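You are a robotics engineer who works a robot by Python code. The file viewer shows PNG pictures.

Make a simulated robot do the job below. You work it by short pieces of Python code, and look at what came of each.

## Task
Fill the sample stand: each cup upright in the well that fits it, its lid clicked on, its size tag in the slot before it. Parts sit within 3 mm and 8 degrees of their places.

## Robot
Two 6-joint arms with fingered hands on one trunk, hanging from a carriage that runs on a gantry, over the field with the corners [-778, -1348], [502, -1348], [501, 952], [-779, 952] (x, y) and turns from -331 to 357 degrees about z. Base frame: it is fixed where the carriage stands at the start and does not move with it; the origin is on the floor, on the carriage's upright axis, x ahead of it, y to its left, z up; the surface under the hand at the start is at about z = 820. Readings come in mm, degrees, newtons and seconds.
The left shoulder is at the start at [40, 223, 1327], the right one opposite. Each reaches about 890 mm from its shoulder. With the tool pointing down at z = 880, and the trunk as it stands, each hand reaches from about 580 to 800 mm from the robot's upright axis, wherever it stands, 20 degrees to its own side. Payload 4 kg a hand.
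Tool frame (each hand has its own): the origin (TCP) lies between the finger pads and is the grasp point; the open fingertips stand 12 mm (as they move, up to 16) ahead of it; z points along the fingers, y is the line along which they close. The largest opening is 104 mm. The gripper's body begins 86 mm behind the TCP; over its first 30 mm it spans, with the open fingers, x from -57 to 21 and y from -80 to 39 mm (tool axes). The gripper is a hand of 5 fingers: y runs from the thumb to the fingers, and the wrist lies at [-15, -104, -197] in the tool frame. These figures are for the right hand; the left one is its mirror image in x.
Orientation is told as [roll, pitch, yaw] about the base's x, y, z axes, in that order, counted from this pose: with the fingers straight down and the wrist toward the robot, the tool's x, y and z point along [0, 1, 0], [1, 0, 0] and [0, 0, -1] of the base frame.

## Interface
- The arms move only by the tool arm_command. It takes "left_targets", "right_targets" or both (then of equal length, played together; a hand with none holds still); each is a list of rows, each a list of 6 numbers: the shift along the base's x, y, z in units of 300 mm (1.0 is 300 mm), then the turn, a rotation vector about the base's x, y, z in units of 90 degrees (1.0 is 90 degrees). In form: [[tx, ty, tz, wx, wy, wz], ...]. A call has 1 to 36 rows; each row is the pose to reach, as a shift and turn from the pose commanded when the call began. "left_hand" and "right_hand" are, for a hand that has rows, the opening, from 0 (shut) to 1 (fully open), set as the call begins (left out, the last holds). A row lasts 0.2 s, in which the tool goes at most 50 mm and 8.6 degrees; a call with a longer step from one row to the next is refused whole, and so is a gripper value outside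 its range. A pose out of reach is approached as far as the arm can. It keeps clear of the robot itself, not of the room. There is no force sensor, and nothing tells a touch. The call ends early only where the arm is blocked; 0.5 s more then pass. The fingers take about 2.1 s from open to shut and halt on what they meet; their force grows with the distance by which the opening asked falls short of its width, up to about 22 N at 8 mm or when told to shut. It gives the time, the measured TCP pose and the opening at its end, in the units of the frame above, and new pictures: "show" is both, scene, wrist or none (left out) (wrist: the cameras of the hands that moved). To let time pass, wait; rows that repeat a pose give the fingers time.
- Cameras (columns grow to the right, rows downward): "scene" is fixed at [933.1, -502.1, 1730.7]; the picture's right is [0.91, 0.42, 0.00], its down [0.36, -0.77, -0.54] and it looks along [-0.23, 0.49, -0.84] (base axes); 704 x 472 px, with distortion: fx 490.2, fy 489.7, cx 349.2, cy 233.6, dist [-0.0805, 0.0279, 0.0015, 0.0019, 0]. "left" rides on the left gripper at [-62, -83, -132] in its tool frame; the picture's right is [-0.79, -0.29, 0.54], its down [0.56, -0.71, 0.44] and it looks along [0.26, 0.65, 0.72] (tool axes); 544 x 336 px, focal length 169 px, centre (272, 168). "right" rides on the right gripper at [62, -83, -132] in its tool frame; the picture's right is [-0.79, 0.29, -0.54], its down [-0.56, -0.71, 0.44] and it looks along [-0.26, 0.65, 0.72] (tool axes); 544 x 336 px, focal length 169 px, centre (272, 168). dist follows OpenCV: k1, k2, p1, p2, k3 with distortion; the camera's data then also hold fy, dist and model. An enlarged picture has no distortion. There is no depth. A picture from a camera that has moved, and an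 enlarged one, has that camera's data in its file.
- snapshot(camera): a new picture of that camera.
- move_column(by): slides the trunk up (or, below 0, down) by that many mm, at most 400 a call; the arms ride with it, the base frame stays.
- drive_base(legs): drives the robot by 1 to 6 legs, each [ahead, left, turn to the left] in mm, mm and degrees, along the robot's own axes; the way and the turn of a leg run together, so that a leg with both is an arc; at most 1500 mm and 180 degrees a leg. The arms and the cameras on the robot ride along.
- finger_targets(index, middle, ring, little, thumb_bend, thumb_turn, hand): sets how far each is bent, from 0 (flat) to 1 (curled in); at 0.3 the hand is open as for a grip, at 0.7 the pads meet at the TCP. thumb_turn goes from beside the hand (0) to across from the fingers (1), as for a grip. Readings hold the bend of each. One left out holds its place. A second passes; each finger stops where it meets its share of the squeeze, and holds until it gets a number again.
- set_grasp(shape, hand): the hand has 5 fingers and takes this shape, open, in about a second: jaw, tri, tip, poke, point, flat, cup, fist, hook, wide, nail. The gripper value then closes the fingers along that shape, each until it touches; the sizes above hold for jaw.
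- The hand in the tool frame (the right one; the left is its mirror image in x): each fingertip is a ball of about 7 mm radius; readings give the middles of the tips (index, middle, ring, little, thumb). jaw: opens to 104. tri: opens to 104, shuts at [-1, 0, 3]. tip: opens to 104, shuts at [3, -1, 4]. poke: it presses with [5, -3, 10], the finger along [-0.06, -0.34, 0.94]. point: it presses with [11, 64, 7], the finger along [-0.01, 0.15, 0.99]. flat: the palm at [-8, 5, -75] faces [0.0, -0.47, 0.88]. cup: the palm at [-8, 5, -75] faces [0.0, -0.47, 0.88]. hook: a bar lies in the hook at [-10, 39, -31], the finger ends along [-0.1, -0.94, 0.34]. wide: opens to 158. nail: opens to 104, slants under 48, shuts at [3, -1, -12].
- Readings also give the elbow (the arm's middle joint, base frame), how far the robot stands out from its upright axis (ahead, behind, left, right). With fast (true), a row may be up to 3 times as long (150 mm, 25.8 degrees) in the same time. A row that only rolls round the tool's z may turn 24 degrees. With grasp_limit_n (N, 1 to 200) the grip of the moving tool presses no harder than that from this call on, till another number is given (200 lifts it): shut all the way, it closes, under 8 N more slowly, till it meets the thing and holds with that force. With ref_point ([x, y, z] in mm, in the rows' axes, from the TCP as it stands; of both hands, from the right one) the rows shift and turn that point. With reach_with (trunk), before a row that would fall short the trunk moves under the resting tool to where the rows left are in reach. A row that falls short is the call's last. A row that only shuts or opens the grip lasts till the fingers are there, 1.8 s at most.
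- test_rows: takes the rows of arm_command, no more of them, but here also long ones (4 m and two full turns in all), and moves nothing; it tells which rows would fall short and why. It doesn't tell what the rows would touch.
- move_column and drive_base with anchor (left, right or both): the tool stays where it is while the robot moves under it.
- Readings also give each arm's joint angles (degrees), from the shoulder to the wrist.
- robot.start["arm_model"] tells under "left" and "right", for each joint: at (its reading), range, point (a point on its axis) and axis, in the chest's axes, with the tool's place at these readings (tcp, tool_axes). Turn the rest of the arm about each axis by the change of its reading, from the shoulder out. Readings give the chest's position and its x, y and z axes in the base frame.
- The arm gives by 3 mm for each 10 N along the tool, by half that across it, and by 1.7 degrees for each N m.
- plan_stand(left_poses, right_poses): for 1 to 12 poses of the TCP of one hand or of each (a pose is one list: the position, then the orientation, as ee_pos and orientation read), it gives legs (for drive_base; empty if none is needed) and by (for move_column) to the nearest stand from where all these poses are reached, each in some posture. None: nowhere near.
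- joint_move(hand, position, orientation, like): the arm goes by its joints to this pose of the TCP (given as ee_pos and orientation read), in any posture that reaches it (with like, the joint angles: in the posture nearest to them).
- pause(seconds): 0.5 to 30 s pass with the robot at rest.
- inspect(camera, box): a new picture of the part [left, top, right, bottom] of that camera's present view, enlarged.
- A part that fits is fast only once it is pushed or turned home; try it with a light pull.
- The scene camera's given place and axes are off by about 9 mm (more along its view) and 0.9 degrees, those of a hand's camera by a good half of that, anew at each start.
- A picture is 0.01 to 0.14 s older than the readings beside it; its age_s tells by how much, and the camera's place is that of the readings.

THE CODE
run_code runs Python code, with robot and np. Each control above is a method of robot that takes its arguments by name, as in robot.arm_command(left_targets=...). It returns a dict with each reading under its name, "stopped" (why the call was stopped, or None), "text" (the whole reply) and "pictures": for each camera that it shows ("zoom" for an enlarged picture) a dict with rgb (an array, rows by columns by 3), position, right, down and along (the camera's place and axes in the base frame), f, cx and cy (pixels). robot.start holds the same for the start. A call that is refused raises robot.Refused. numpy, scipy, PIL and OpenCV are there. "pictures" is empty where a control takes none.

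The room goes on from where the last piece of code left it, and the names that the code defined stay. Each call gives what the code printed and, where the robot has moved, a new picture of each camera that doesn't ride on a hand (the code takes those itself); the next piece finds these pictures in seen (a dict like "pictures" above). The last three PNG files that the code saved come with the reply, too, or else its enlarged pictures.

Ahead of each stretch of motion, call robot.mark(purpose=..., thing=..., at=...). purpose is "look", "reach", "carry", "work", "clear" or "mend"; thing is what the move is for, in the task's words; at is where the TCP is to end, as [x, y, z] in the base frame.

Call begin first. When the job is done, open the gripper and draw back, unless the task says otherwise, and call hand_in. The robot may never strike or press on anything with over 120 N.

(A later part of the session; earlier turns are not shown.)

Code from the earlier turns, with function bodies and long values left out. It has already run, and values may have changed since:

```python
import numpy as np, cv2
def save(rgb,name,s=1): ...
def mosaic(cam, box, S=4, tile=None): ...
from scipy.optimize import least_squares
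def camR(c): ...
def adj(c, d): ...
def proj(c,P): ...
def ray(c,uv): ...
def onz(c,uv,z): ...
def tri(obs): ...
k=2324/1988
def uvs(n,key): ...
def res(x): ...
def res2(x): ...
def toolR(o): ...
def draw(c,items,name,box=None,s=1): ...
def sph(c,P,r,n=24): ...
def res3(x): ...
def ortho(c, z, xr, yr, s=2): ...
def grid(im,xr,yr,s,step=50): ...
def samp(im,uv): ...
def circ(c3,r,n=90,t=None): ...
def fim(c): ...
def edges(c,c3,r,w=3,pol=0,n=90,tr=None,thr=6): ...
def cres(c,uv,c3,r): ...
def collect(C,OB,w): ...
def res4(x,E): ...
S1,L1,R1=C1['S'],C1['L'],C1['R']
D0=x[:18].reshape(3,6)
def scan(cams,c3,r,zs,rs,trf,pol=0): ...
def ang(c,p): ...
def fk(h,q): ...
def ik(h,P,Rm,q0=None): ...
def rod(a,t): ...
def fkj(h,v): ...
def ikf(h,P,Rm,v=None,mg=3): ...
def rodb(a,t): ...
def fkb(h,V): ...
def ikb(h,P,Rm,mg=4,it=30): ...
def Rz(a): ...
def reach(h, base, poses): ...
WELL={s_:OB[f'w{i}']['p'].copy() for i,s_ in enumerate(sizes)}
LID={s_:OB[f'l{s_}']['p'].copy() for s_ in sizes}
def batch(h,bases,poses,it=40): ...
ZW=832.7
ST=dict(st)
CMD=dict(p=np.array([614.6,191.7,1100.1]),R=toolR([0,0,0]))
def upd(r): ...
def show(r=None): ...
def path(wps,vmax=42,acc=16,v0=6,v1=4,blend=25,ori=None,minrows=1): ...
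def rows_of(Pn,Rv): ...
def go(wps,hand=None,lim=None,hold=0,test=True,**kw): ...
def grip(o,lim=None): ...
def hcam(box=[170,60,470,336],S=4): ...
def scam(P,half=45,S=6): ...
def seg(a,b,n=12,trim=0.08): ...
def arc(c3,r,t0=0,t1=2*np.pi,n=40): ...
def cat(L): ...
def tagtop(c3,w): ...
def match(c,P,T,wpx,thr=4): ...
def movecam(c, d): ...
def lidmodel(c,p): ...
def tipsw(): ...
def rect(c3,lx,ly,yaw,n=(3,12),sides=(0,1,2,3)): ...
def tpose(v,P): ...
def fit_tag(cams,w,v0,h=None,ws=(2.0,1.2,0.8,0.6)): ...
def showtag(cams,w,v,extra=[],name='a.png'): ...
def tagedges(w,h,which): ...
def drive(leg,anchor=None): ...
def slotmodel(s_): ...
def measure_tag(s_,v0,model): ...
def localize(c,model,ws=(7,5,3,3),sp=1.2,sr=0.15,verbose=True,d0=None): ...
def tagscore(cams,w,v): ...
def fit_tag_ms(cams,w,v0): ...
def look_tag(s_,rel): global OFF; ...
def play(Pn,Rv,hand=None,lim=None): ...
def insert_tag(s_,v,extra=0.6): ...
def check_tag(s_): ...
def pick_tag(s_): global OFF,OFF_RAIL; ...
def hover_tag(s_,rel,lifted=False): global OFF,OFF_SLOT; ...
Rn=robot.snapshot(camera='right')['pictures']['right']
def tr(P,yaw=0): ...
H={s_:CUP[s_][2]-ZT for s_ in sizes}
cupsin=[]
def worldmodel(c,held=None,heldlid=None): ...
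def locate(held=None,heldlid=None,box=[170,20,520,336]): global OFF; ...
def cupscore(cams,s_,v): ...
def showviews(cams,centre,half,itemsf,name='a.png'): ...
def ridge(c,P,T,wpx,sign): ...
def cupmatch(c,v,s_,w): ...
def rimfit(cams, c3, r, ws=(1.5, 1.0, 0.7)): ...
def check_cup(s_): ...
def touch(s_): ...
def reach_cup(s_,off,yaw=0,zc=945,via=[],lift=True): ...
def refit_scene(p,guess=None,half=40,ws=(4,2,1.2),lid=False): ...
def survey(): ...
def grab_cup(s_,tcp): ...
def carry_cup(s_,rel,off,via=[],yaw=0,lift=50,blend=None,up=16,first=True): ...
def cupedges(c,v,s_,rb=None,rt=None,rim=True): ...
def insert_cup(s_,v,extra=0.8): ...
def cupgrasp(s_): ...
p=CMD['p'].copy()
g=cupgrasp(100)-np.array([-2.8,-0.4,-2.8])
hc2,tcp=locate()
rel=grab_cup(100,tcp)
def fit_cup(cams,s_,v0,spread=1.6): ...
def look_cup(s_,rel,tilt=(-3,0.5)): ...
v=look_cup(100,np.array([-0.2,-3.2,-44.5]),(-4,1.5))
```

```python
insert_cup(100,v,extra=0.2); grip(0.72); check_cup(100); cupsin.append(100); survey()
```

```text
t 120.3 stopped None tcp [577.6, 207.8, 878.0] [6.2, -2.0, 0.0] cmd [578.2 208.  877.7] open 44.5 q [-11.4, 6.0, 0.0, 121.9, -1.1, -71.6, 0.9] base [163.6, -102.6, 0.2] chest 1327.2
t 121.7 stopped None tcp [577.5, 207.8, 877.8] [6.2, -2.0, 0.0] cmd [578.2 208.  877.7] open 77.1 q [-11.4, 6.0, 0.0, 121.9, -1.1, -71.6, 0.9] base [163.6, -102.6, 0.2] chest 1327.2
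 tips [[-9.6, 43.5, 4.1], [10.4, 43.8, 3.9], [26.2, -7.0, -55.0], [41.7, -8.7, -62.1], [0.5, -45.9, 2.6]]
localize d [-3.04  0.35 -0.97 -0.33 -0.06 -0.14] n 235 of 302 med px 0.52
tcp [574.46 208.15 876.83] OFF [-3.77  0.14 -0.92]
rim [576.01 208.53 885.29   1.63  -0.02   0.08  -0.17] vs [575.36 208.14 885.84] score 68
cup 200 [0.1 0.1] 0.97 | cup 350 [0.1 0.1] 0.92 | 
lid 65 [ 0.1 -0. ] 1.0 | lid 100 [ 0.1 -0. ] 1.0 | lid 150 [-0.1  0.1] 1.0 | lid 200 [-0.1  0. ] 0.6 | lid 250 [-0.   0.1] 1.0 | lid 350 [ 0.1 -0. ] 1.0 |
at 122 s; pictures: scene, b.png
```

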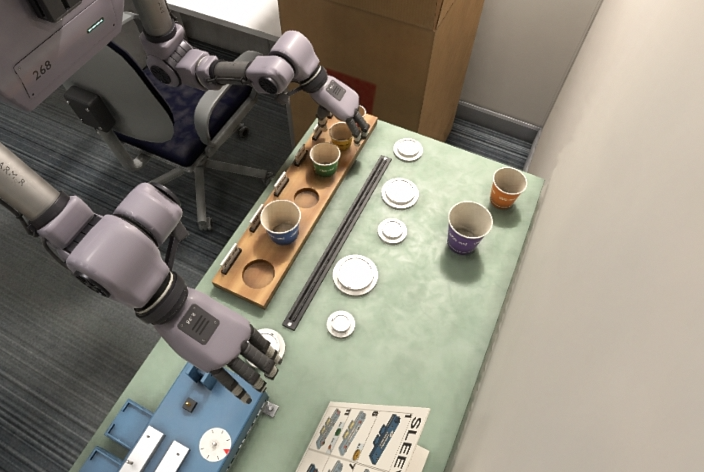

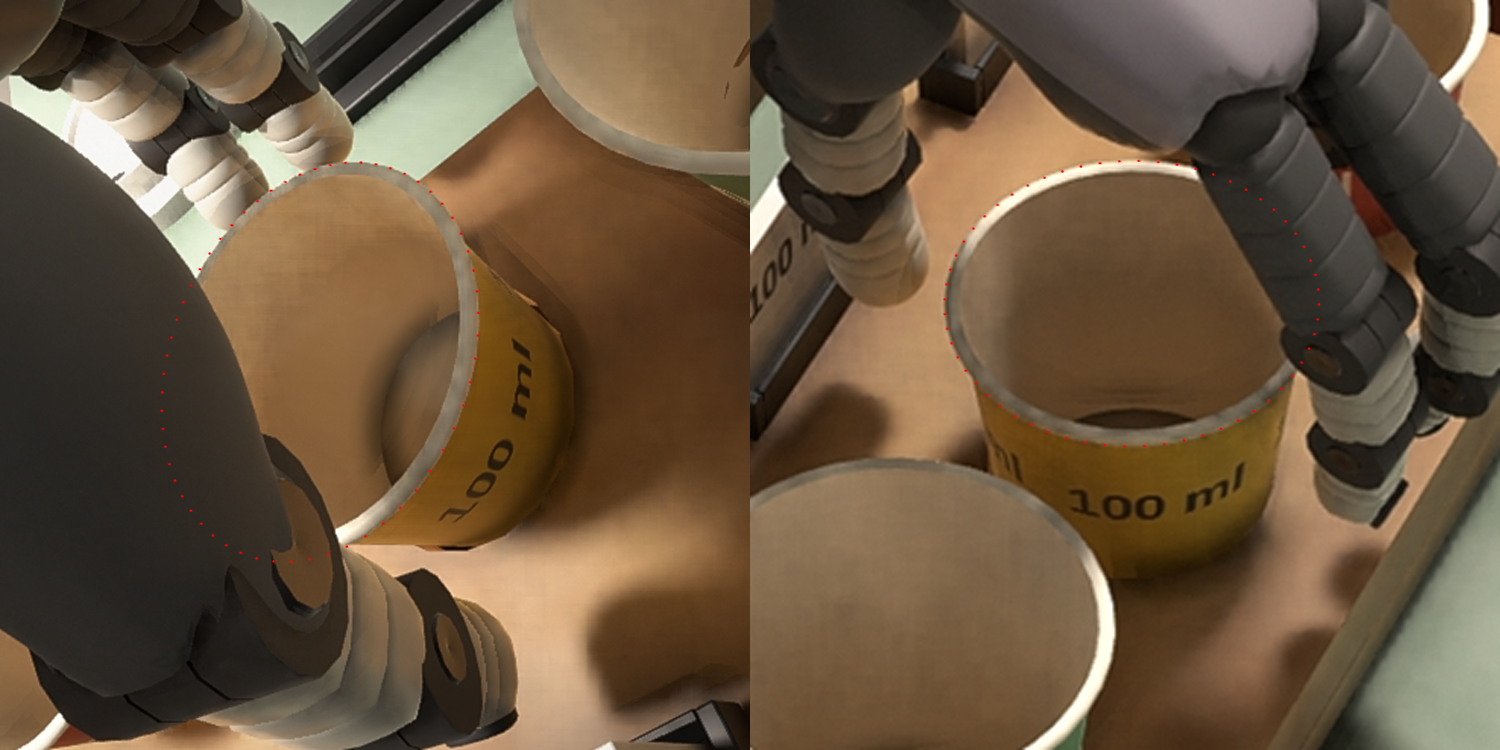

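```python
robot.mark(purpose='reach',thing='200 ml cup',at=list(cupgrasp(200)))
p=CMD['p'].copy(); go([p+[0,0,40],[720,205,938]],ori=[0,0,0],blend=14,vmax=38,acc=10,hand=0.76)
drive([102,30,0])
g=cupgrasp(200)-np.array([-2.2,-0.3,-2.8])
go([g+[-1,0,52],g],ori=[0,0,0],hand=0.86,blend=26,vmax=32,acc=7)
print(ST['stands out'])
hc2,tcp=locate(); print('want',cupgrasp(200)); survey()
save(scam(tcp,50)['rgb'],'b.png',1.2)
assert np.abs(tcp-cupgrasp(200)).max()<3.5
rel=grab_cup(200,tcp)
save(hcam([200,90,400,280],4)['rgb'],'a.png')
```

```text
t 123.7 stopped None tcp [719.7, 206.3, 939.1] [0.0, 0.2, -0.2] cmd [720. 205. 938.] open 81.4 q [16.7, 7.5, 0.0, 103.1, 7.2, -82.8, 1.5] base [163.6, -102.6, 0.2] chest 1327.2
t 125.2 stopped None tcp [821.8, 235.1, 938.4] [0.0, 0.1, -0.1] cmd [821.8 235.1 938.4] open 81.4 q [16.5, 7.5, 0.0, 103.2, 7.1, -82.7, 1.5] base [265.9, -76.5, 0.4] chest 1327.2
t 127.5 stopped None tcp [971.4, 235.4, 889.4] [0.0, 0.1, -0.2] cmd [973.2 235.3 889.4] open 91.8 q [42.7, 4.0, 0.0, 51.7, 4.8, -57.6, -3.2] base [266.3, -76.3, 0.4] chest 1327.2
[781.0, 94.0, 371.0, 334.0]
localize d [-3.02 -0.6  -3.29  0.1   0.12  0.03] n 32 of 44 med px 0.24
tcp [968.38 234.8  886.11] OFF [-4.8  -0.49 -3.32]
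want [970.98 234.99 886.63]
cup 200 [-0.5 -0.5] 0.44 | cup 350 [ 0.2 -0.1] 0.64 | 
lid 65 [ 0.1 -0. ] 1.0 | lid 100 [ 0.1 -0. ] 1.0 | lid 150 [-0.1  0.1] 1.0 | lid 200 [-0.  0.] 0.29 | lid 250 [-0.  0.] 1.0 | lid 350 [ 0.1 -0. ] 1.0 | 
t 128.8 stopped None tcp [971.5, 235.3, 889.6] [0.0, 0.1, -0.1] cmd [973.2 235.3 889.4] open 69.1 q [42.7, 4.0, 0.0, 51.7, 4.8, -57.6, -3.2] base [266.3, -76.3, 0.4] chest 1327.2
 tips [[-9.8, 40.8, 4.7], [9.8, 41.6, 3.8], [26.0, -6.4, -59.0], [42.7, -9.4, -65.2], [0.1, -41.7, 2.5]]
touch opening 66.5
at 129 s; pictures: scene, b.png, a.png
```

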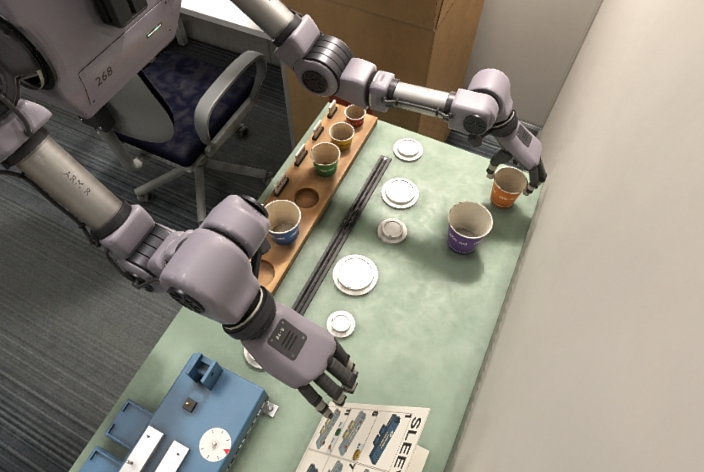

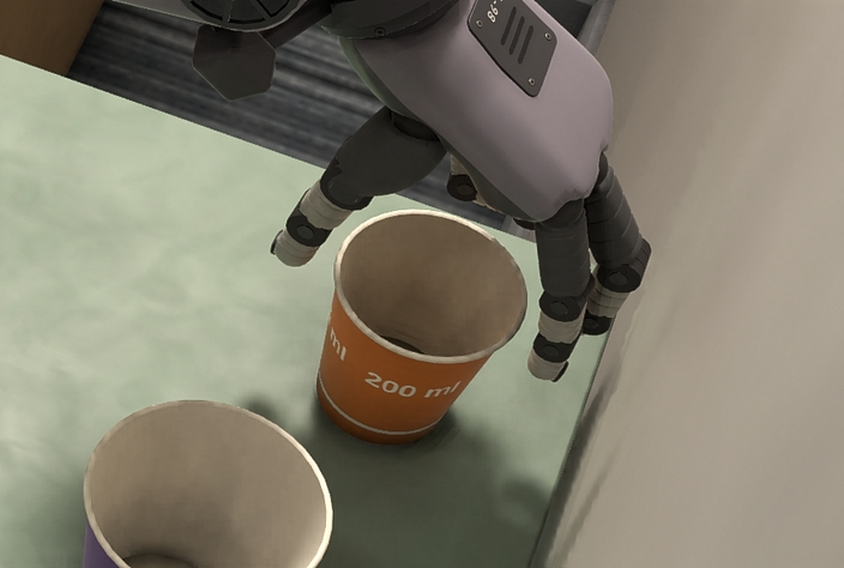

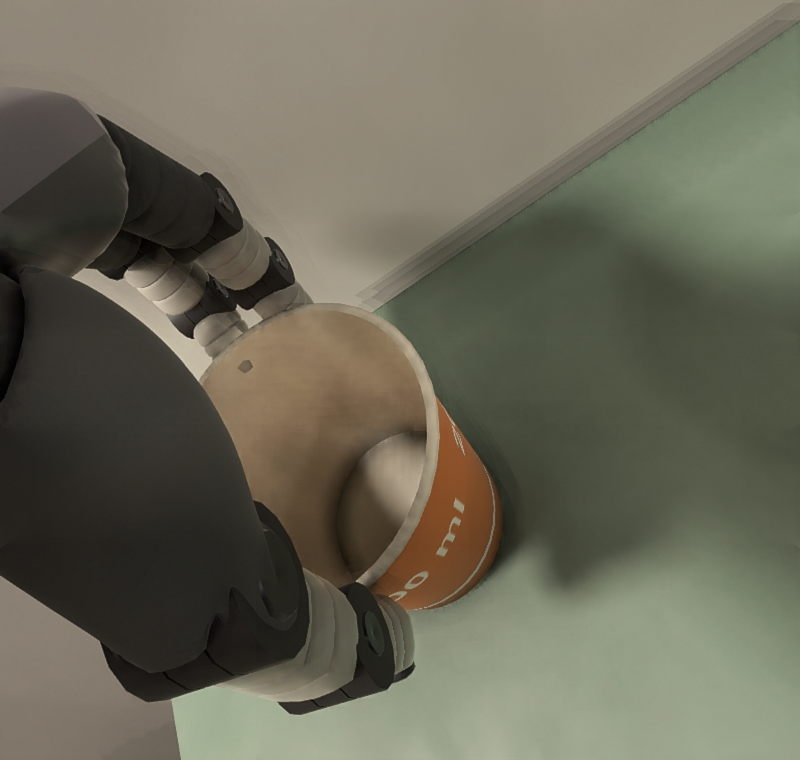

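```python
robot.mark(purpose='carry',thing='200 ml cup',at=[WELL[200][0],WELL[200][1],ZW-rel[2]])
p=CMD['p'].copy(); Pn,Rv=path([p+[0,0,48],[790,205,944]],blend=30,vmax=36,acc=7)
play(np.vstack([p,p,Pn]),np.vstack([np.zeros((2,3)),Rv]))
print(ST['left_fingertips'])
save(scam(CMD['p']-[0,0,30],60)['rgb'],'a.png',1.2)
```

```text
t 131.9 stopped None tcp [789.2, 205.2, 943.8] [0.1, 0.0, 0.0] cmd [790. 205. 944.] open 63.3 q [12.3, 2.2, 0.0, 110.9, 2.0, -86.2, 0.5] base [266.3, -76.3, 0.4] chest 1327.2
[[-9.6, 37.8, 3.9], [10.8, 38.2, 3.8], [26.2, -6.4, -60.1], [42.7, -9.4, -65.2], [-0.1, -39.5, 2.8]]
at 132 s; pictures: scene, a.png
```

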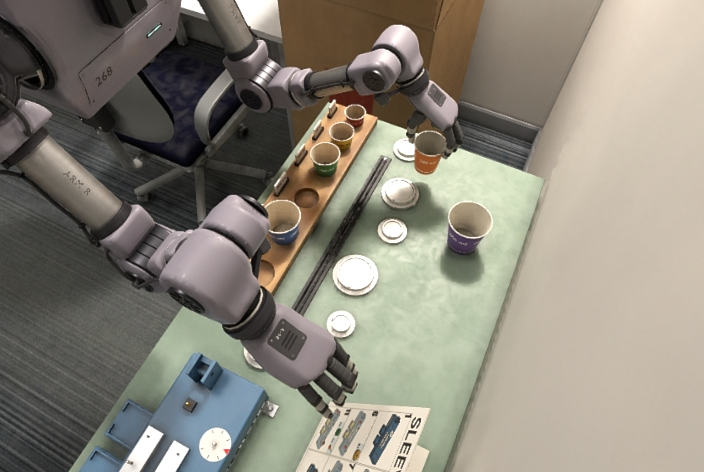

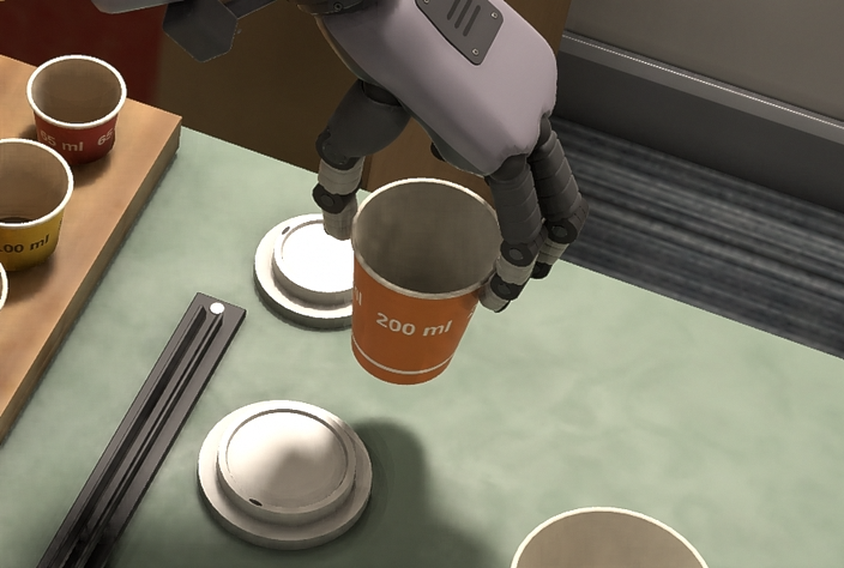

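```python
drive([-70,-170,0])
rel=rel+[0,-2.5,2.5]
v=carry_cup(200,rel,np.array([-3.8,-0.3,-1.0]),yaw=0,up=16,first=False,blend=[16])
```

```text
t 133.9 stopped None tcp [721.5, 36.5, 943.8] [0.1, 0.1, -0.1] cmd [721.5  36.5 943.8] open 62.1 q [12.4, 2.2, 0.0, 110.8, 2.0, -86.3, 0.6] base [196.2, -246.8, 0.2] chest 1327.2
t 136.1 stopped None tcp [579.6, 30.7, 919.9] [0.1, 0.0, -0.1] cmd [579.8  31.  918.6] open 60.4 q [-12.5, 1.8, 0.0, 133.1, 1.2, -83.7, 1.0] base [196.1, -247.1, 0.2] chest 1327.1
localize d [-3.26 -1.17 -1.53 -0.08 -0.1   0.04] n 309 of 390 med px 0.53
tcp [576.34  29.53 918.37] OFF [-3.44 -1.51 -0.24]
scores [118, 117, 117, 117, 116, 111, 110, 103, 86, 76, 74, 73, 54, 54]
cup bottom [575.31  28.76 853.27  -3.94   1.35   3.21   0.38   0.81] well [577.14  28.48] rel [ -1.04  -0.76 -65.1 ]
at 136 s; pictures: scene, a.png
```

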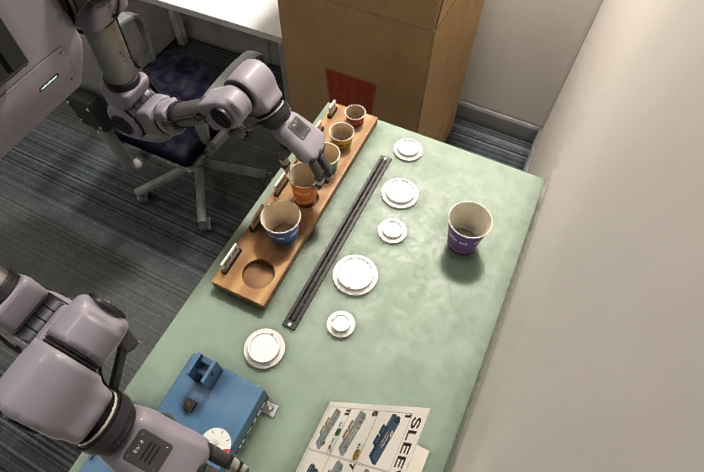

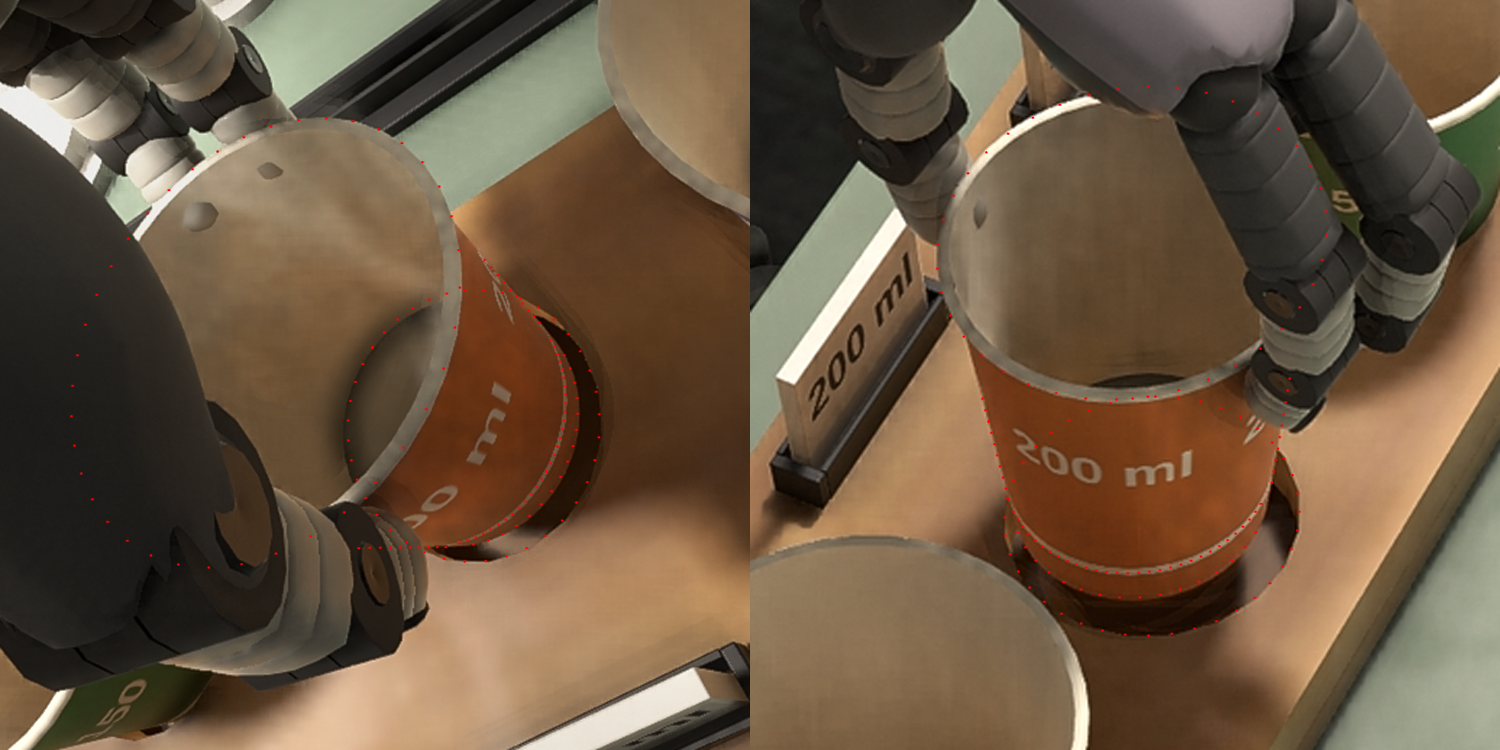

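```python
insert_cup(200,v,extra=0.3); grip(0.86); check_cup(200); cupsin.append(200); survey()
```

```text
t 137.7 stopped None tcp [579.7, 24.9, 898.8] [4.1, -1.4, 0.0] cmd [580.1  26.3 897.6] open 59.3 q [-14.2, -4.7, 0.0, 129.7, -6.2, -76.9, -5.0] base [196.1, -247.1, 0.2] chest 1327.1
t 139.1 stopped None tcp [579.7, 25.0, 898.9] [4.1, -1.4, 0.0] cmd [580.1  26.3 897.6] open 89.9 q [-14.1, -4.7, 0.0, 129.7, -6.1, -76.9, -5.0] base [196.1, -247.1, 0.2] chest 1327.1
 tips [[-9.4, 50.9, 4.6], [10.2, 51.7, 4.1], [26.3, -6.8, -55.8], [41.7, -8.5, -62.6], [0.4, -53.4, 2.8]]
localize d [-3.   -1.09 -1.07 -0.17 -0.19  0.02] n 278 of 367 med px 0.59
tcp [576.7   23.91 897.83] OFF [-3.38 -2.36  0.19]
rim [577.22  27.66 905.23   0.56   0.17  -0.03  -0.01] vs [577.14  28.48 904.63] score 66
cup 350 [0.1 0.1] 0.9 | 
lid 65 [ 0.1 -0. ] 1.0 | lid 100 [ 0.1 -0. ] 1.0 | lid 150 [-0.1  0.1] 1.0 | lid 200 [-0.1  0. ] 1.0 | lid 250 [-0.   0.1] 1.0 | lid 350 [ 0.1 -0. ] 1.0 |
at 139 s; pictures: scene, b.png
```

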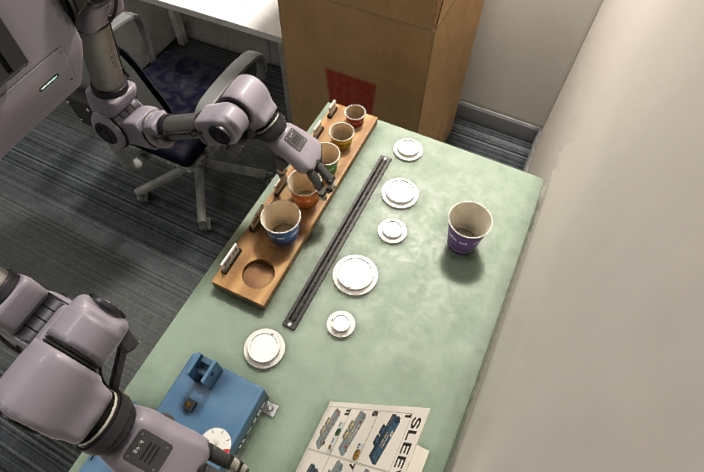

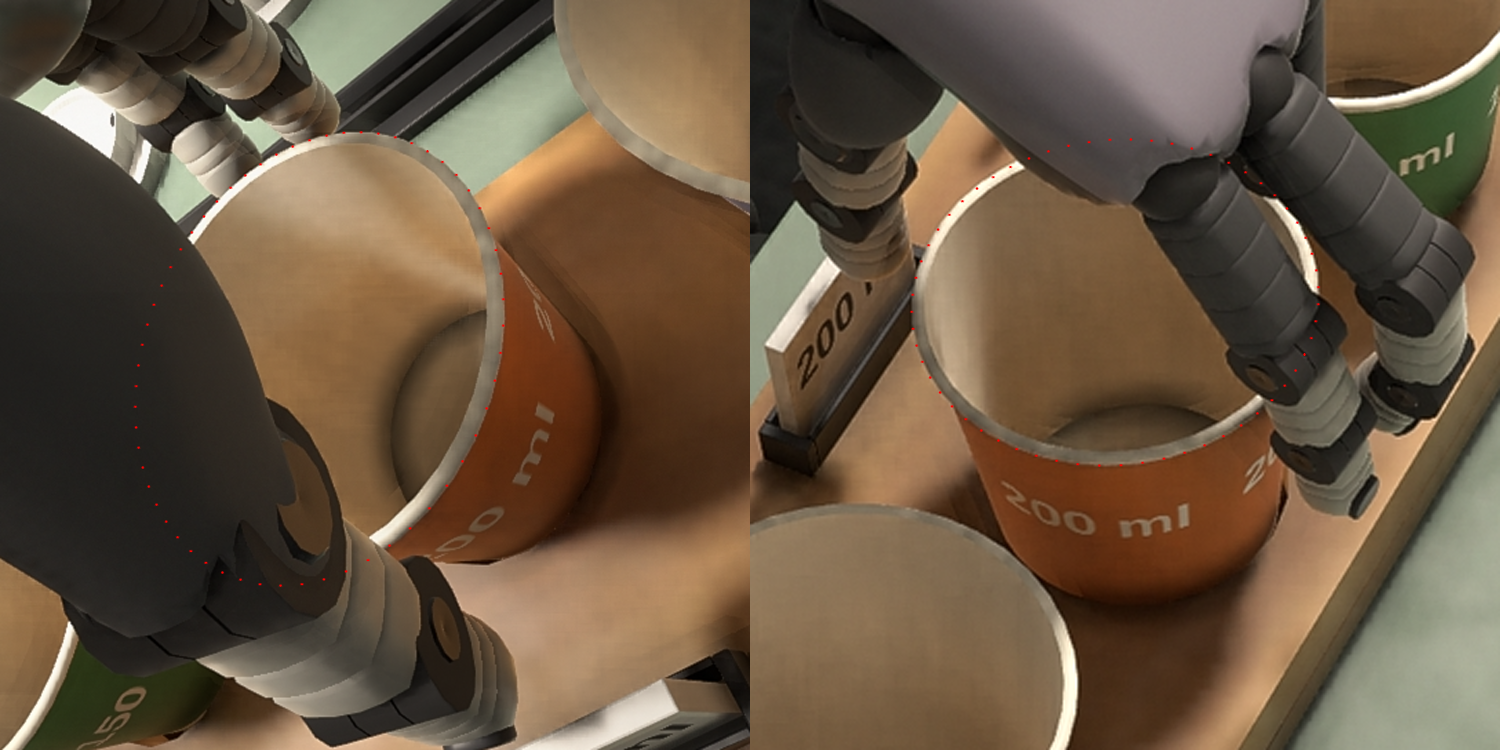

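```python
robot.mark(purpose='reach',thing='350 ml cup',at=list(cupgrasp(350)))
p=CMD['p'].copy(); g=cupgrasp(350)-np.array([-2.4,-0.8,-2.4])
go([p+[0,0,42],g+[0,0,56],g],ori=[0,0,0],hand=1.0,blend=[16,22],vmax=40,acc=8)
hc2,tcp=locate(); print('want',cupgrasp(350)); survey()
assert np.abs(tcp-cupgrasp(350)).max()<3.5
rel=grab_cup(350,tcp)
save(hcam([200,90,400,280],4)['rgb'],'a.png')
```

```text
t 142.5 stopped None tcp [925.9, 88.1, 908.4] [0.1, 0.2, -0.3] cmd [927.3  87.8 907.3] open 99.2 q [49.8, 6.0, 0.0, 42.0, 7.2, -55.2, -5.7] base [196.1, -247.1, 0.2] chest 1327.1
localize d [-3.21 -1.44 -2.51 -0.19 -0.04  0.14] n 24 of 38 med px 0.23
tcp [922.69  86.66 905.89] OFF [-4.6  -1.13 -1.44]
want [924.9   87.   904.93]
cup 350 [ 0.6 -0.8] 0.44 | 
lid 65 [ 0.1 -0. ] 1.0 | lid 100 [ 0.1 -0. ] 1.0 | lid 150 [0. 0.] 0 | lid 200 [-0.1  0. ] 1.0 | lid 250 [-0.   0.1] 1.0 | lid 350 [0.1 0. ] 1.0 | 
t 143.6 stopped None tcp [926.0, 88.0, 908.8] [0.1, 0.1, -0.3] cmd [927.3  87.8 907.3] open 83.8 q [49.7, 5.9, 0.0, 42.1, 7.1, -55.3, -5.7] base [196.1, -247.1, 0.2] chest 1327.1
 tips [[-10.3, 48.8, 4.5], [10.4, 47.1, 4.4], [24.5, -7.4, -58.5], [42.1, -9.3, -64.3], [0.2, -49.8, 2.8]]
touch opening 81.6
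at 144 s; pictures: scene, a.png
```

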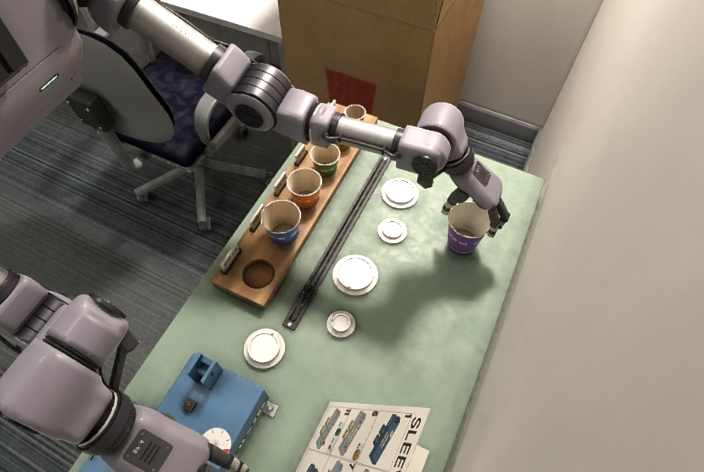

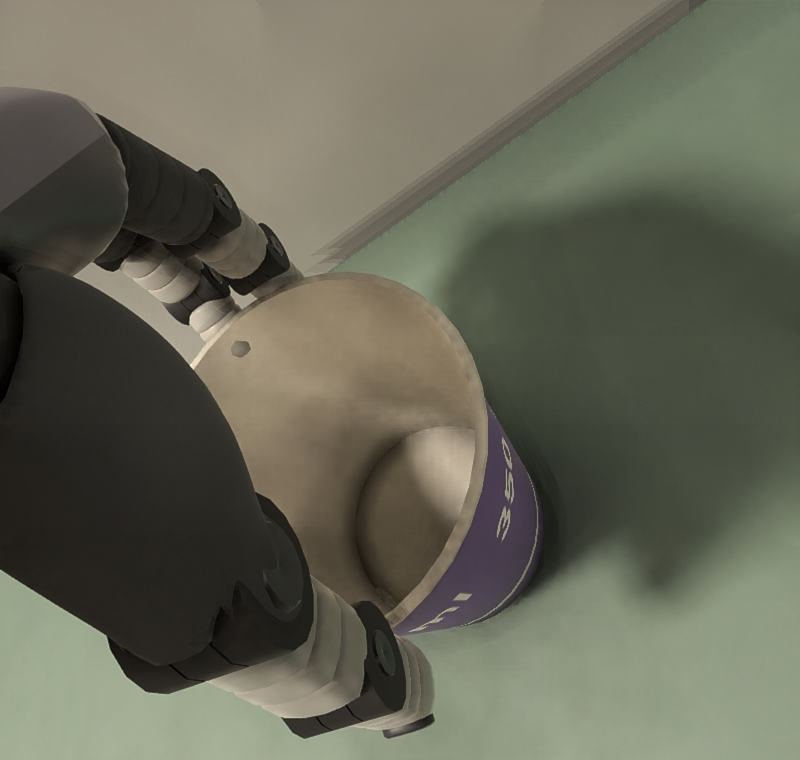

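```python
ps=[[582,-180,940,0],[755,-87,839,0],[582,-180,960,0],[666,-304,839,0],[666,-304,900,0],[580,28,935,0],[776,-196,839,0]]
for base in ([70,-490,0,1327],[75,-505,0,1327],[65,-505,0,1327],[70,-505,0,1290]):
    V,ok=batch('left',[base],ps,it=150); print(base,ok[0].astype(int)); print(V[0].round().tolist())
ps=[[578,286,900,0],[782,45,839,0],[578,208,905,0],[725,276,839,0],[579,122,920,0],[758,146,839,0]]
for base in ([85,-135,0,1327],[75,-150,0,1327]):
    V,ok=batch('left',[base],ps,it=150); print(base,ok[0].astype(int)); print(V[0].round().tolist())
b=np.array(ST['robot x, y, heading'][:2]+[0])
for rp in ([596,186,839],[596,201,839],[591,201,900],[685,418,839],[706,294,839],[510,300,960]):
    print(rp,tr(b+rp,0),tr(b+rp,-15))
print('bracket',tri([(S1,np.array([452,1510])*k),(adj(Rn,D0[2]),np.array([432,392])/2.5)]),tri([(S1,np.array([517,1541])*k),(adj(Rn,D0[2]),np.array([468,354])/2.5)]))
```

```text
[70, -490, 0, 1327] [1 1 1 0 0 1 1]
[[10.0, 9.0, 113.0, 8.0, -85.0, 3.0], [44.0, 13.0, 40.0, 17.0, -48.0, -13.0], [11.0, 9.0, 115.0, 8.0, -89.0, 4.0], [19.0, -11.0, 79.0, -12.0, -62.0, 2.0], [21.0, -13.0, 88.0, -13.0, -72.0, 1.0], [5.0, 47.0, 97.0, 44.0, -63.0, 5.0], [44.0, 2.0, 40.0, 3.0, -47.0, -2.0]]
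[75, -505, 0, 1327] [1 1 1 0 0 1 1]
[[8.0, 13.0, 113.0, 11.0, -84.0, 5.0], [43.0, 14.0, 40.0, 19.0, -48.0, -15.0], [10.0, 13.0, 115.0, 12.0, -88.0, 6.0], [18.0, -9.0, 81.0, -10.0, -62.0, 2.0], [20.0, -11.0, 90.0, -11.0, -73.0, 0.0], [4.0, 50.0, 95.0, 47.0, -61.0, 5.0], [43.0, 4.0, 42.0, 5.0, -48.0, -4.0]]
[65, -505, 0, 1327] [1 1 1 0 0 1 1]
[[10.0, 12.0, 111.0, 11.0, -84.0, 4.0], [48.0, 14.0, 33.0, 20.0, -45.0, -17.0], [12.0, 13.0, 113.0, 11.0, -87.0, 5.0], [20.0, -9.0, 78.0, -10.0, -62.0, 2.0], [22.0, -10.0, 87.0, -10.0, -72.0, 1.0], [7.0, 47.0, 93.0, 46.0, -63.0, 3.0], [46.0, 4.0, 36.0, 5.0, -45.0, -4.0]]
[70, -505, 0, 1290] [1 1 1 0 0 1 1]
[[12.0, 13.0, 116.0, 12.0, -91.0, 6.0], [43.0, 15.0, 48.0, 18.0, -55.0, -12.0], [14.0, 14.0, 118.0, 13.0, -94.0, 6.0], [20.0, -10.0, 85.0, -10.0, -68.0, 1.0], [23.0, -11.0, 92.0, -11.0, -79.0, -0.0], [6.0, 53.0, 98.0, 49.0, -64.0, 7.0], [43.0, 4.0, 49.0, 5.0, -55.0, -3.0]]
[85, -135, 0, 1327] [1 1 1 1 1 1]
[[1.0, 32.0, 106.0, 27.0, -68.0, 9.0], [40.0, -9.0, 45.0, -12.0, -49.0, 8.0], [3.0, 16.0, 111.0, 14.0, -77.0, 6.0], [31.0, 16.0, 60.0, 19.0, -56.0, -9.0], [6.0, -3.0, 114.0, -3.0, -83.0, -1.0], [34.0, 1.0, 57.0, 1.0, -54.0, -1.0]]
[75, -150, 0, 1327] [1 1 1 1 1 1]
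[[3.0, 33.0, 103.0, 29.0, -67.0, 8.0], [43.0, -7.0, 40.0, -10.0, -47.0, 8.0], [5.0, 19.0, 109.0, 16.0, -76.0, 6.0], [35.0, 17.0, 54.0, 21.0, -54.0, -12.0], [8.0, 0.0, 112.0, 0.0, -83.0, 0.0], [37.0, 3.0, 52.0, 3.0, -52.0, -2.0]]
[596, 186, 839] True True
[596, 201, 839] True True
[591, 201, 900] True True
[685, 418, 839] True True
[706, 294, 839] True True
[510, 300, 960] True True
bracket [ 599.49 -382.3   928.66] [ 633.43 -383.23  937.01]
at 144 s; pictures: scene
```

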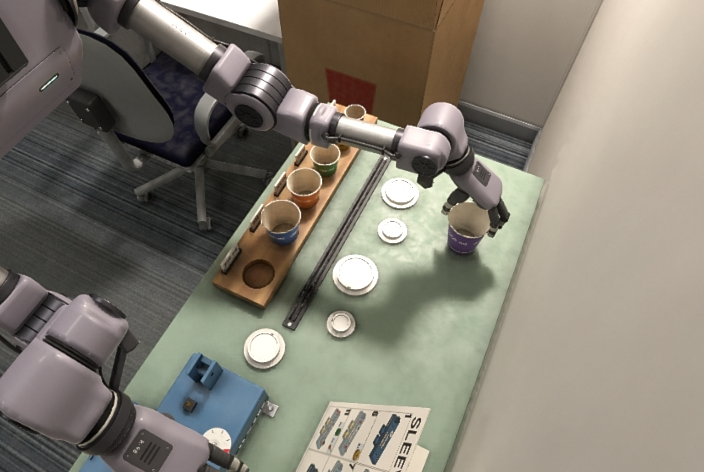

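```python
robot.mark(purpose='carry',thing='350 ml cup',at=[WELL[350][0],WELL[350][1],ZW-rel[2]])
p=CMD['p'].copy(); Pn,Rv=path([p+[0,0,44],[860,76,958]],blend=28,vmax=32,acc=7)
play(np.vstack([p,p,Pn]),np.vstack([np.zeros((2,3)),Rv]))
assert 70<ST['left_opening']<83
drive([-127,-255,0])
rel=rel+[0,-2.0,2.0]
v=carry_cup(350,rel,np.array([-3.5,-0.5,-0.5]),yaw=0,up=16,first=False,blend=[16])
```

```text
t 145.9 stopped None tcp [859.3, 76.2, 956.7] [0.1, 0.1, -0.2] cmd [860.  76. 958.] open 78.0 q [35.3, 6.4, 0.0, 77.3, 6.7, -75.8, -1.7] base [196.1, -247.1, 0.2] chest 1327.1
t 148.2 stopped None tcp [733.7, -179.0, 958.3] [0.1, 0.2, -0.3] cmd [ 733.7 -179.   958.3] open 79.6 q [35.4, 6.4, 0.0, 77.2, 6.7, -75.8, -1.7] base [71.5, -494.9, 0.4] chest 1326.9
t 150.3 stopped None tcp [583.3, -177.7, 939.9] [0.1, 0.1, -0.3] cmd [ 581.7 -177.9  938.4] open 79.2 q [9.0, 11.6, 0.0, 112.7, 10.4, -84.4, 4.2] base [71.4, -495.4, 0.4] chest 1326.9
localize d [-3.88 -0.69 -2.45 -0.19 -0.21 -0.02] n 165 of 265 med px 0.45
tcp [ 579.42 -178.39  937.45] OFF [-2.25 -0.51 -0.94]
scores [128, 128, 123, 123, 122, 122, 121, 120, 120, 120, 117, 104, 98, 86]
cup bottom [ 579.88 -179.21  852.93   -1.34    0.5     3.62    0.11    0.96] well [ 579.12 -180.07] rel [  0.47  -0.82 -84.52]
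at 150 s; pictures: scene, a.png
```

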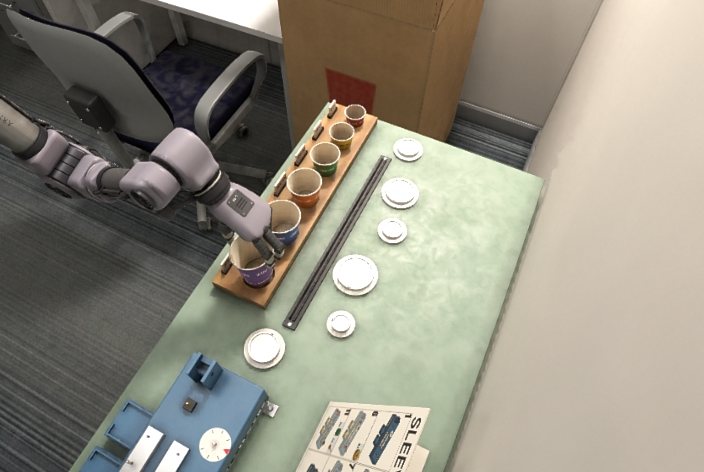

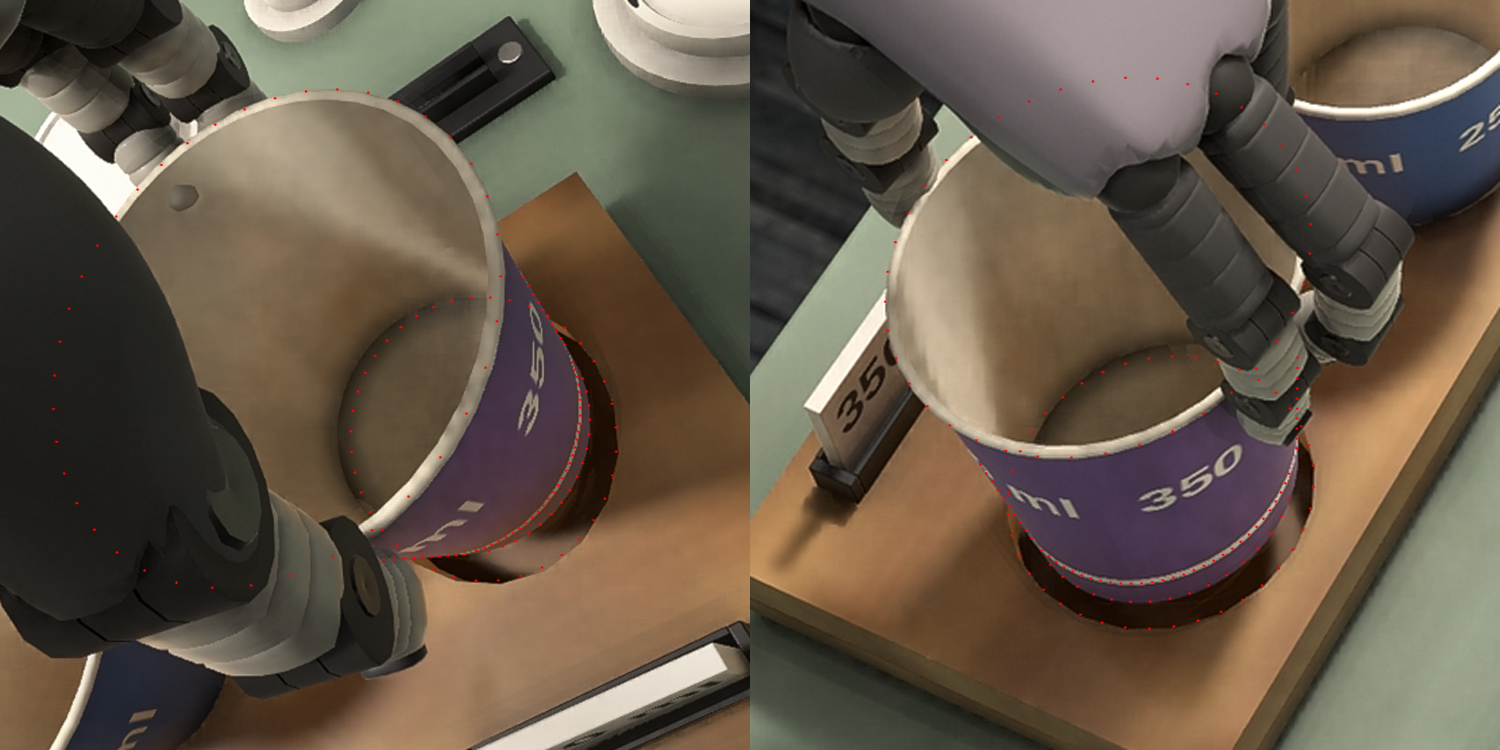

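```python
insert_cup(350,v,extra=0.4); grip(1.0); check_cup(350); cupsin.append(350); survey()
z=robot.inspect(camera='scene',box=[235,322,295,372])['pictures']['zoom']; save(z['rgb'],'a.png',1.5)
```

```text
t 152.0 stopped None tcp [580.8, -180.5, 917.4] [1.3, -0.2, 0.3] cmd [ 580.2 -180.7  917.7] open 77.0 q [7.2, 9.3, 0.0, 110.8, 6.9, -80.5, 2.9] base [71.4, -495.4, 0.4] chest 1326.9
t 157.1 stopped None tcp [580.7, -180.6, 917.4] [1.4, -0.5, 0.2] cmd [ 580.2 -180.7  917.7] open 97.9 q [7.2, 9.3, 0.0, 110.8, 6.9, -80.5, 2.9] base [71.4, -495.4, 0.4] chest 1326.9
 tips [[-10.6, 58.0, 2.6], [9.9, 59.2, 4.5], [25.9, -7.0, -54.8], [41.4, -9.1, -62.0], [-0.2, -58.6, 0.6]]
localize d [-3.52 -0.95 -2.57 -0.06 -0.24 -0.11] n 146 of 252 med px 0.42
tcp [ 577.18 -181.55  914.83] OFF [-2.98 -0.83 -2.92]
rim [ 578.56 -180.53  922.65    0.46    0.12    0.2     0.09] vs [ 579.12 -180.07  922.93] score 57

lid 65 [ 0.1 -0. ] 1.0 | lid 100 [ 0.1 -0. ] 1.0 | lid 150 [-0.1  0.1] 1.0 | lid 200 [-0.1  0. ] 1.0 | lid 250 [-0.  0.] 1.0 | lid 350 [0.1 0. ] 1.0 |
at 167 s; pictures: scene, b.png, a.png
```

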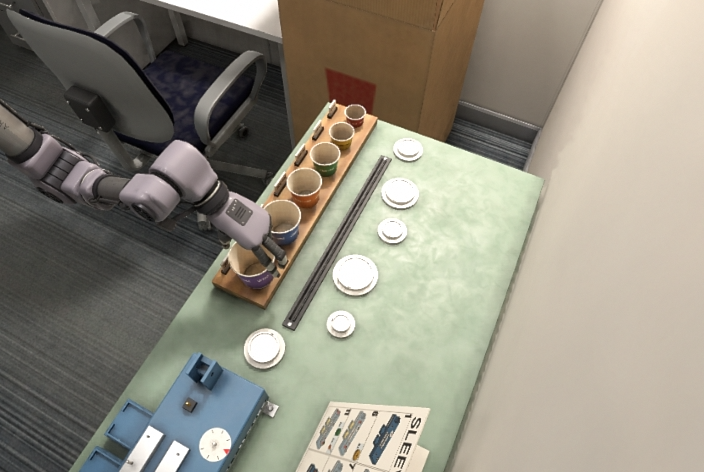

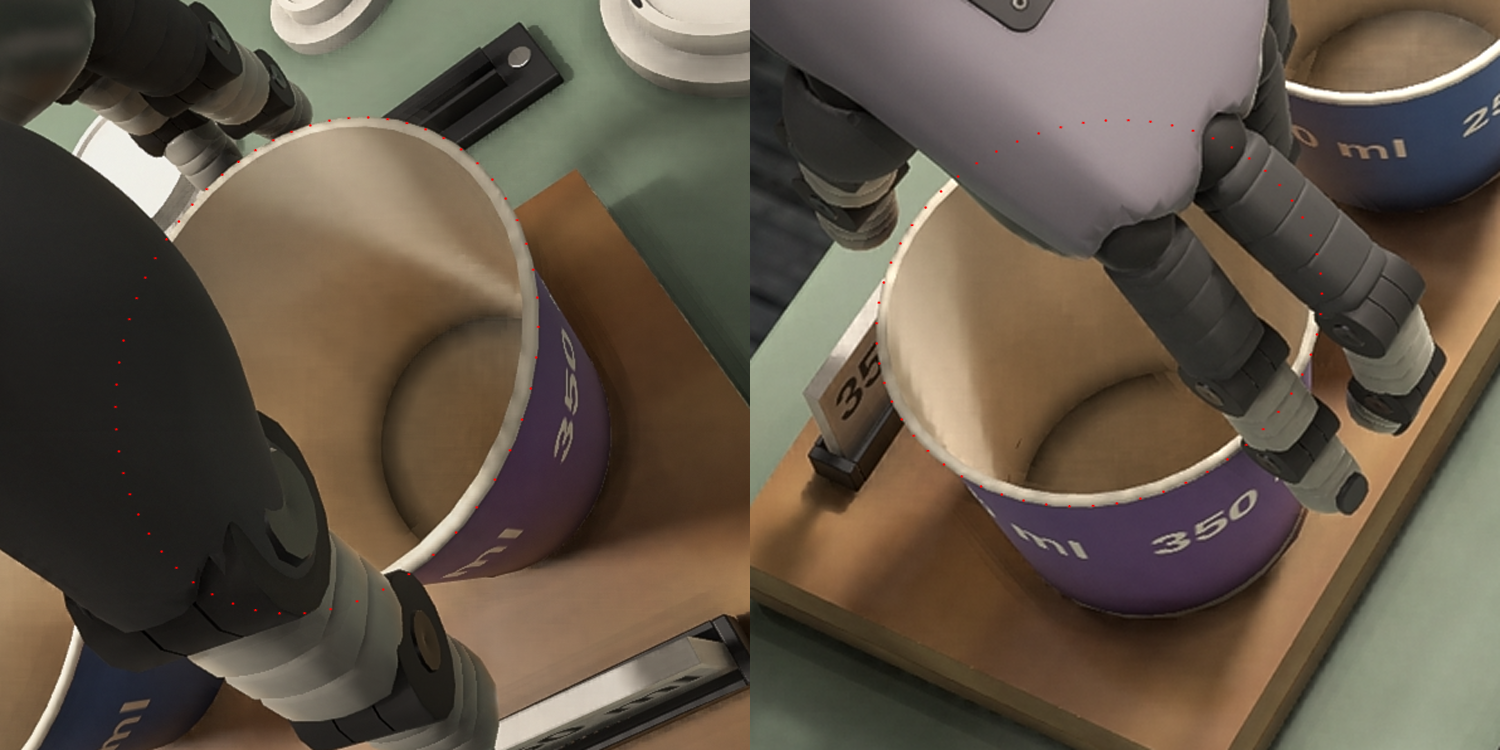

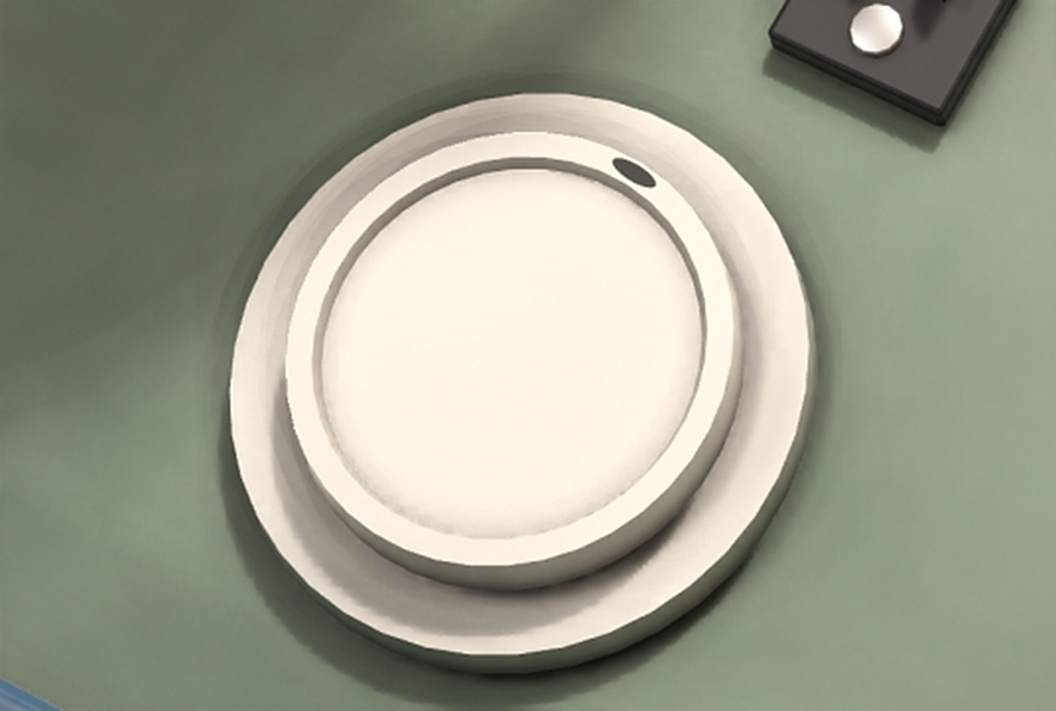

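```python
r1=robot.inspect(camera='scene',box=[200,190,320,300]); r2=robot.inspect(camera='scene',box=[200,190,320,300])
print(r1['text'][-300:]); print(r1.get('clock'),r2.get('clock'))
a,b=r1['pictures']['zoom']['rgb'],r2['pictures']['zoom']['rgb']
dif=np.abs(cv2.GaussianBlur(a.astype(float),(0,0),1)-cv2.GaussianBlur(b.astype(float),(0,0),1)).mean(-1); print(dif.max(),dif.mean())
save(np.hstack([a,np.repeat(np.clip(dif*10,0,255).astype(np.uint8)[...,None],3,-1)]),'a.png')
```

```text
4.26 times; it has an f, cx and cy of its own
None None
7.135010877482979 0.37158837845953124
at 169 s; pictures: a.png
```

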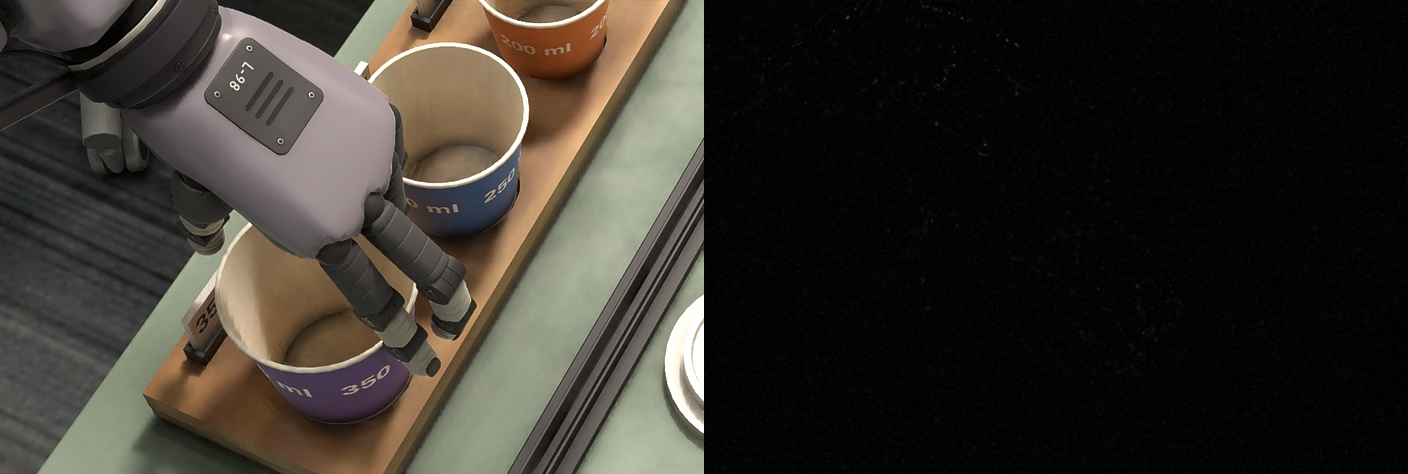

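```python
def lidgrasp(s_): return np.array([LID[s_][0]+0.3,LID[s_][1]-0.3,837.3])
def lidpitch(s_): return -np.degrees(np.arctan(1.6/(2*(LID[s_][3]-9)+14)))
def lidopen(s_): return (2*(LID[s_][3]-9)+12)/104
def yawori(pitch,yaw): return [0,pitch,yaw]
robot.mark(purpose='reach',thing='200 ml lid',at=list(lidgrasp(200)))
p=CMD['p'].copy(); g=lidgrasp(200)-np.array([-3.0,-0.5,-2.5])
go([p+[0,0,36],[630,-258,955]],ori=[0,0,-5],blend=12,vmax=36,acc=10,v1=10)
go([[g[0],g[1],940],g+[0,0,9]],ori=[0,lidpitch(200),-8],hand=lidopen(200),blend=22,vmax=34,acc=8)
hc2,tcp=locate(); print('want',lidgrasp(200),ST['left_fingertips'])
draw(hc2,[worldmodel(hc2)[0]],'a.png',None,0.8); save(scam(tcp,50)['rgb'],'b.png',1.2)
```

```text
t 171.0 stopped None tcp [631.0, -256.7, 955.7] [0.2, 0.0, -4.9] cmd [ 630. -258.  955.] open 97.9 q [18.8, -4.0, 0.0, 104.5, -0.9, -86.5, -5.2] base [71.3, -495.4, 0.4] chest 1326.9
t 173.3 stopped None tcp [668.2, -301.7, 848.9] [0.1, -1.3, -7.6] cmd [ 666.8 -303.9  848.8] open 73.5 q [18.9, -8.4, 0.0, 82.8, -3.8, -63.8, -7.3] base [71.4, -495.4, 0.4] chest 1326.9
localize d [-3.53 -1.2  -1.13 -0.13 -0.03 -0.07] n 29 of 75 med px 0.22
tcp [ 664.67 -302.9   847.77] OFF [-2.1   0.97 -1.03]
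want [ 663.76 -304.37  837.3 ] [[-9.5, 43.0, 4.3], [10.2, 42.8, 4.5], [25.8, -8.3, -55.5], [41.2, -10.3, -62.7], [-0.7, -43.5, 2.5]]
at 173 s; pictures: scene, a.png, b.png
```

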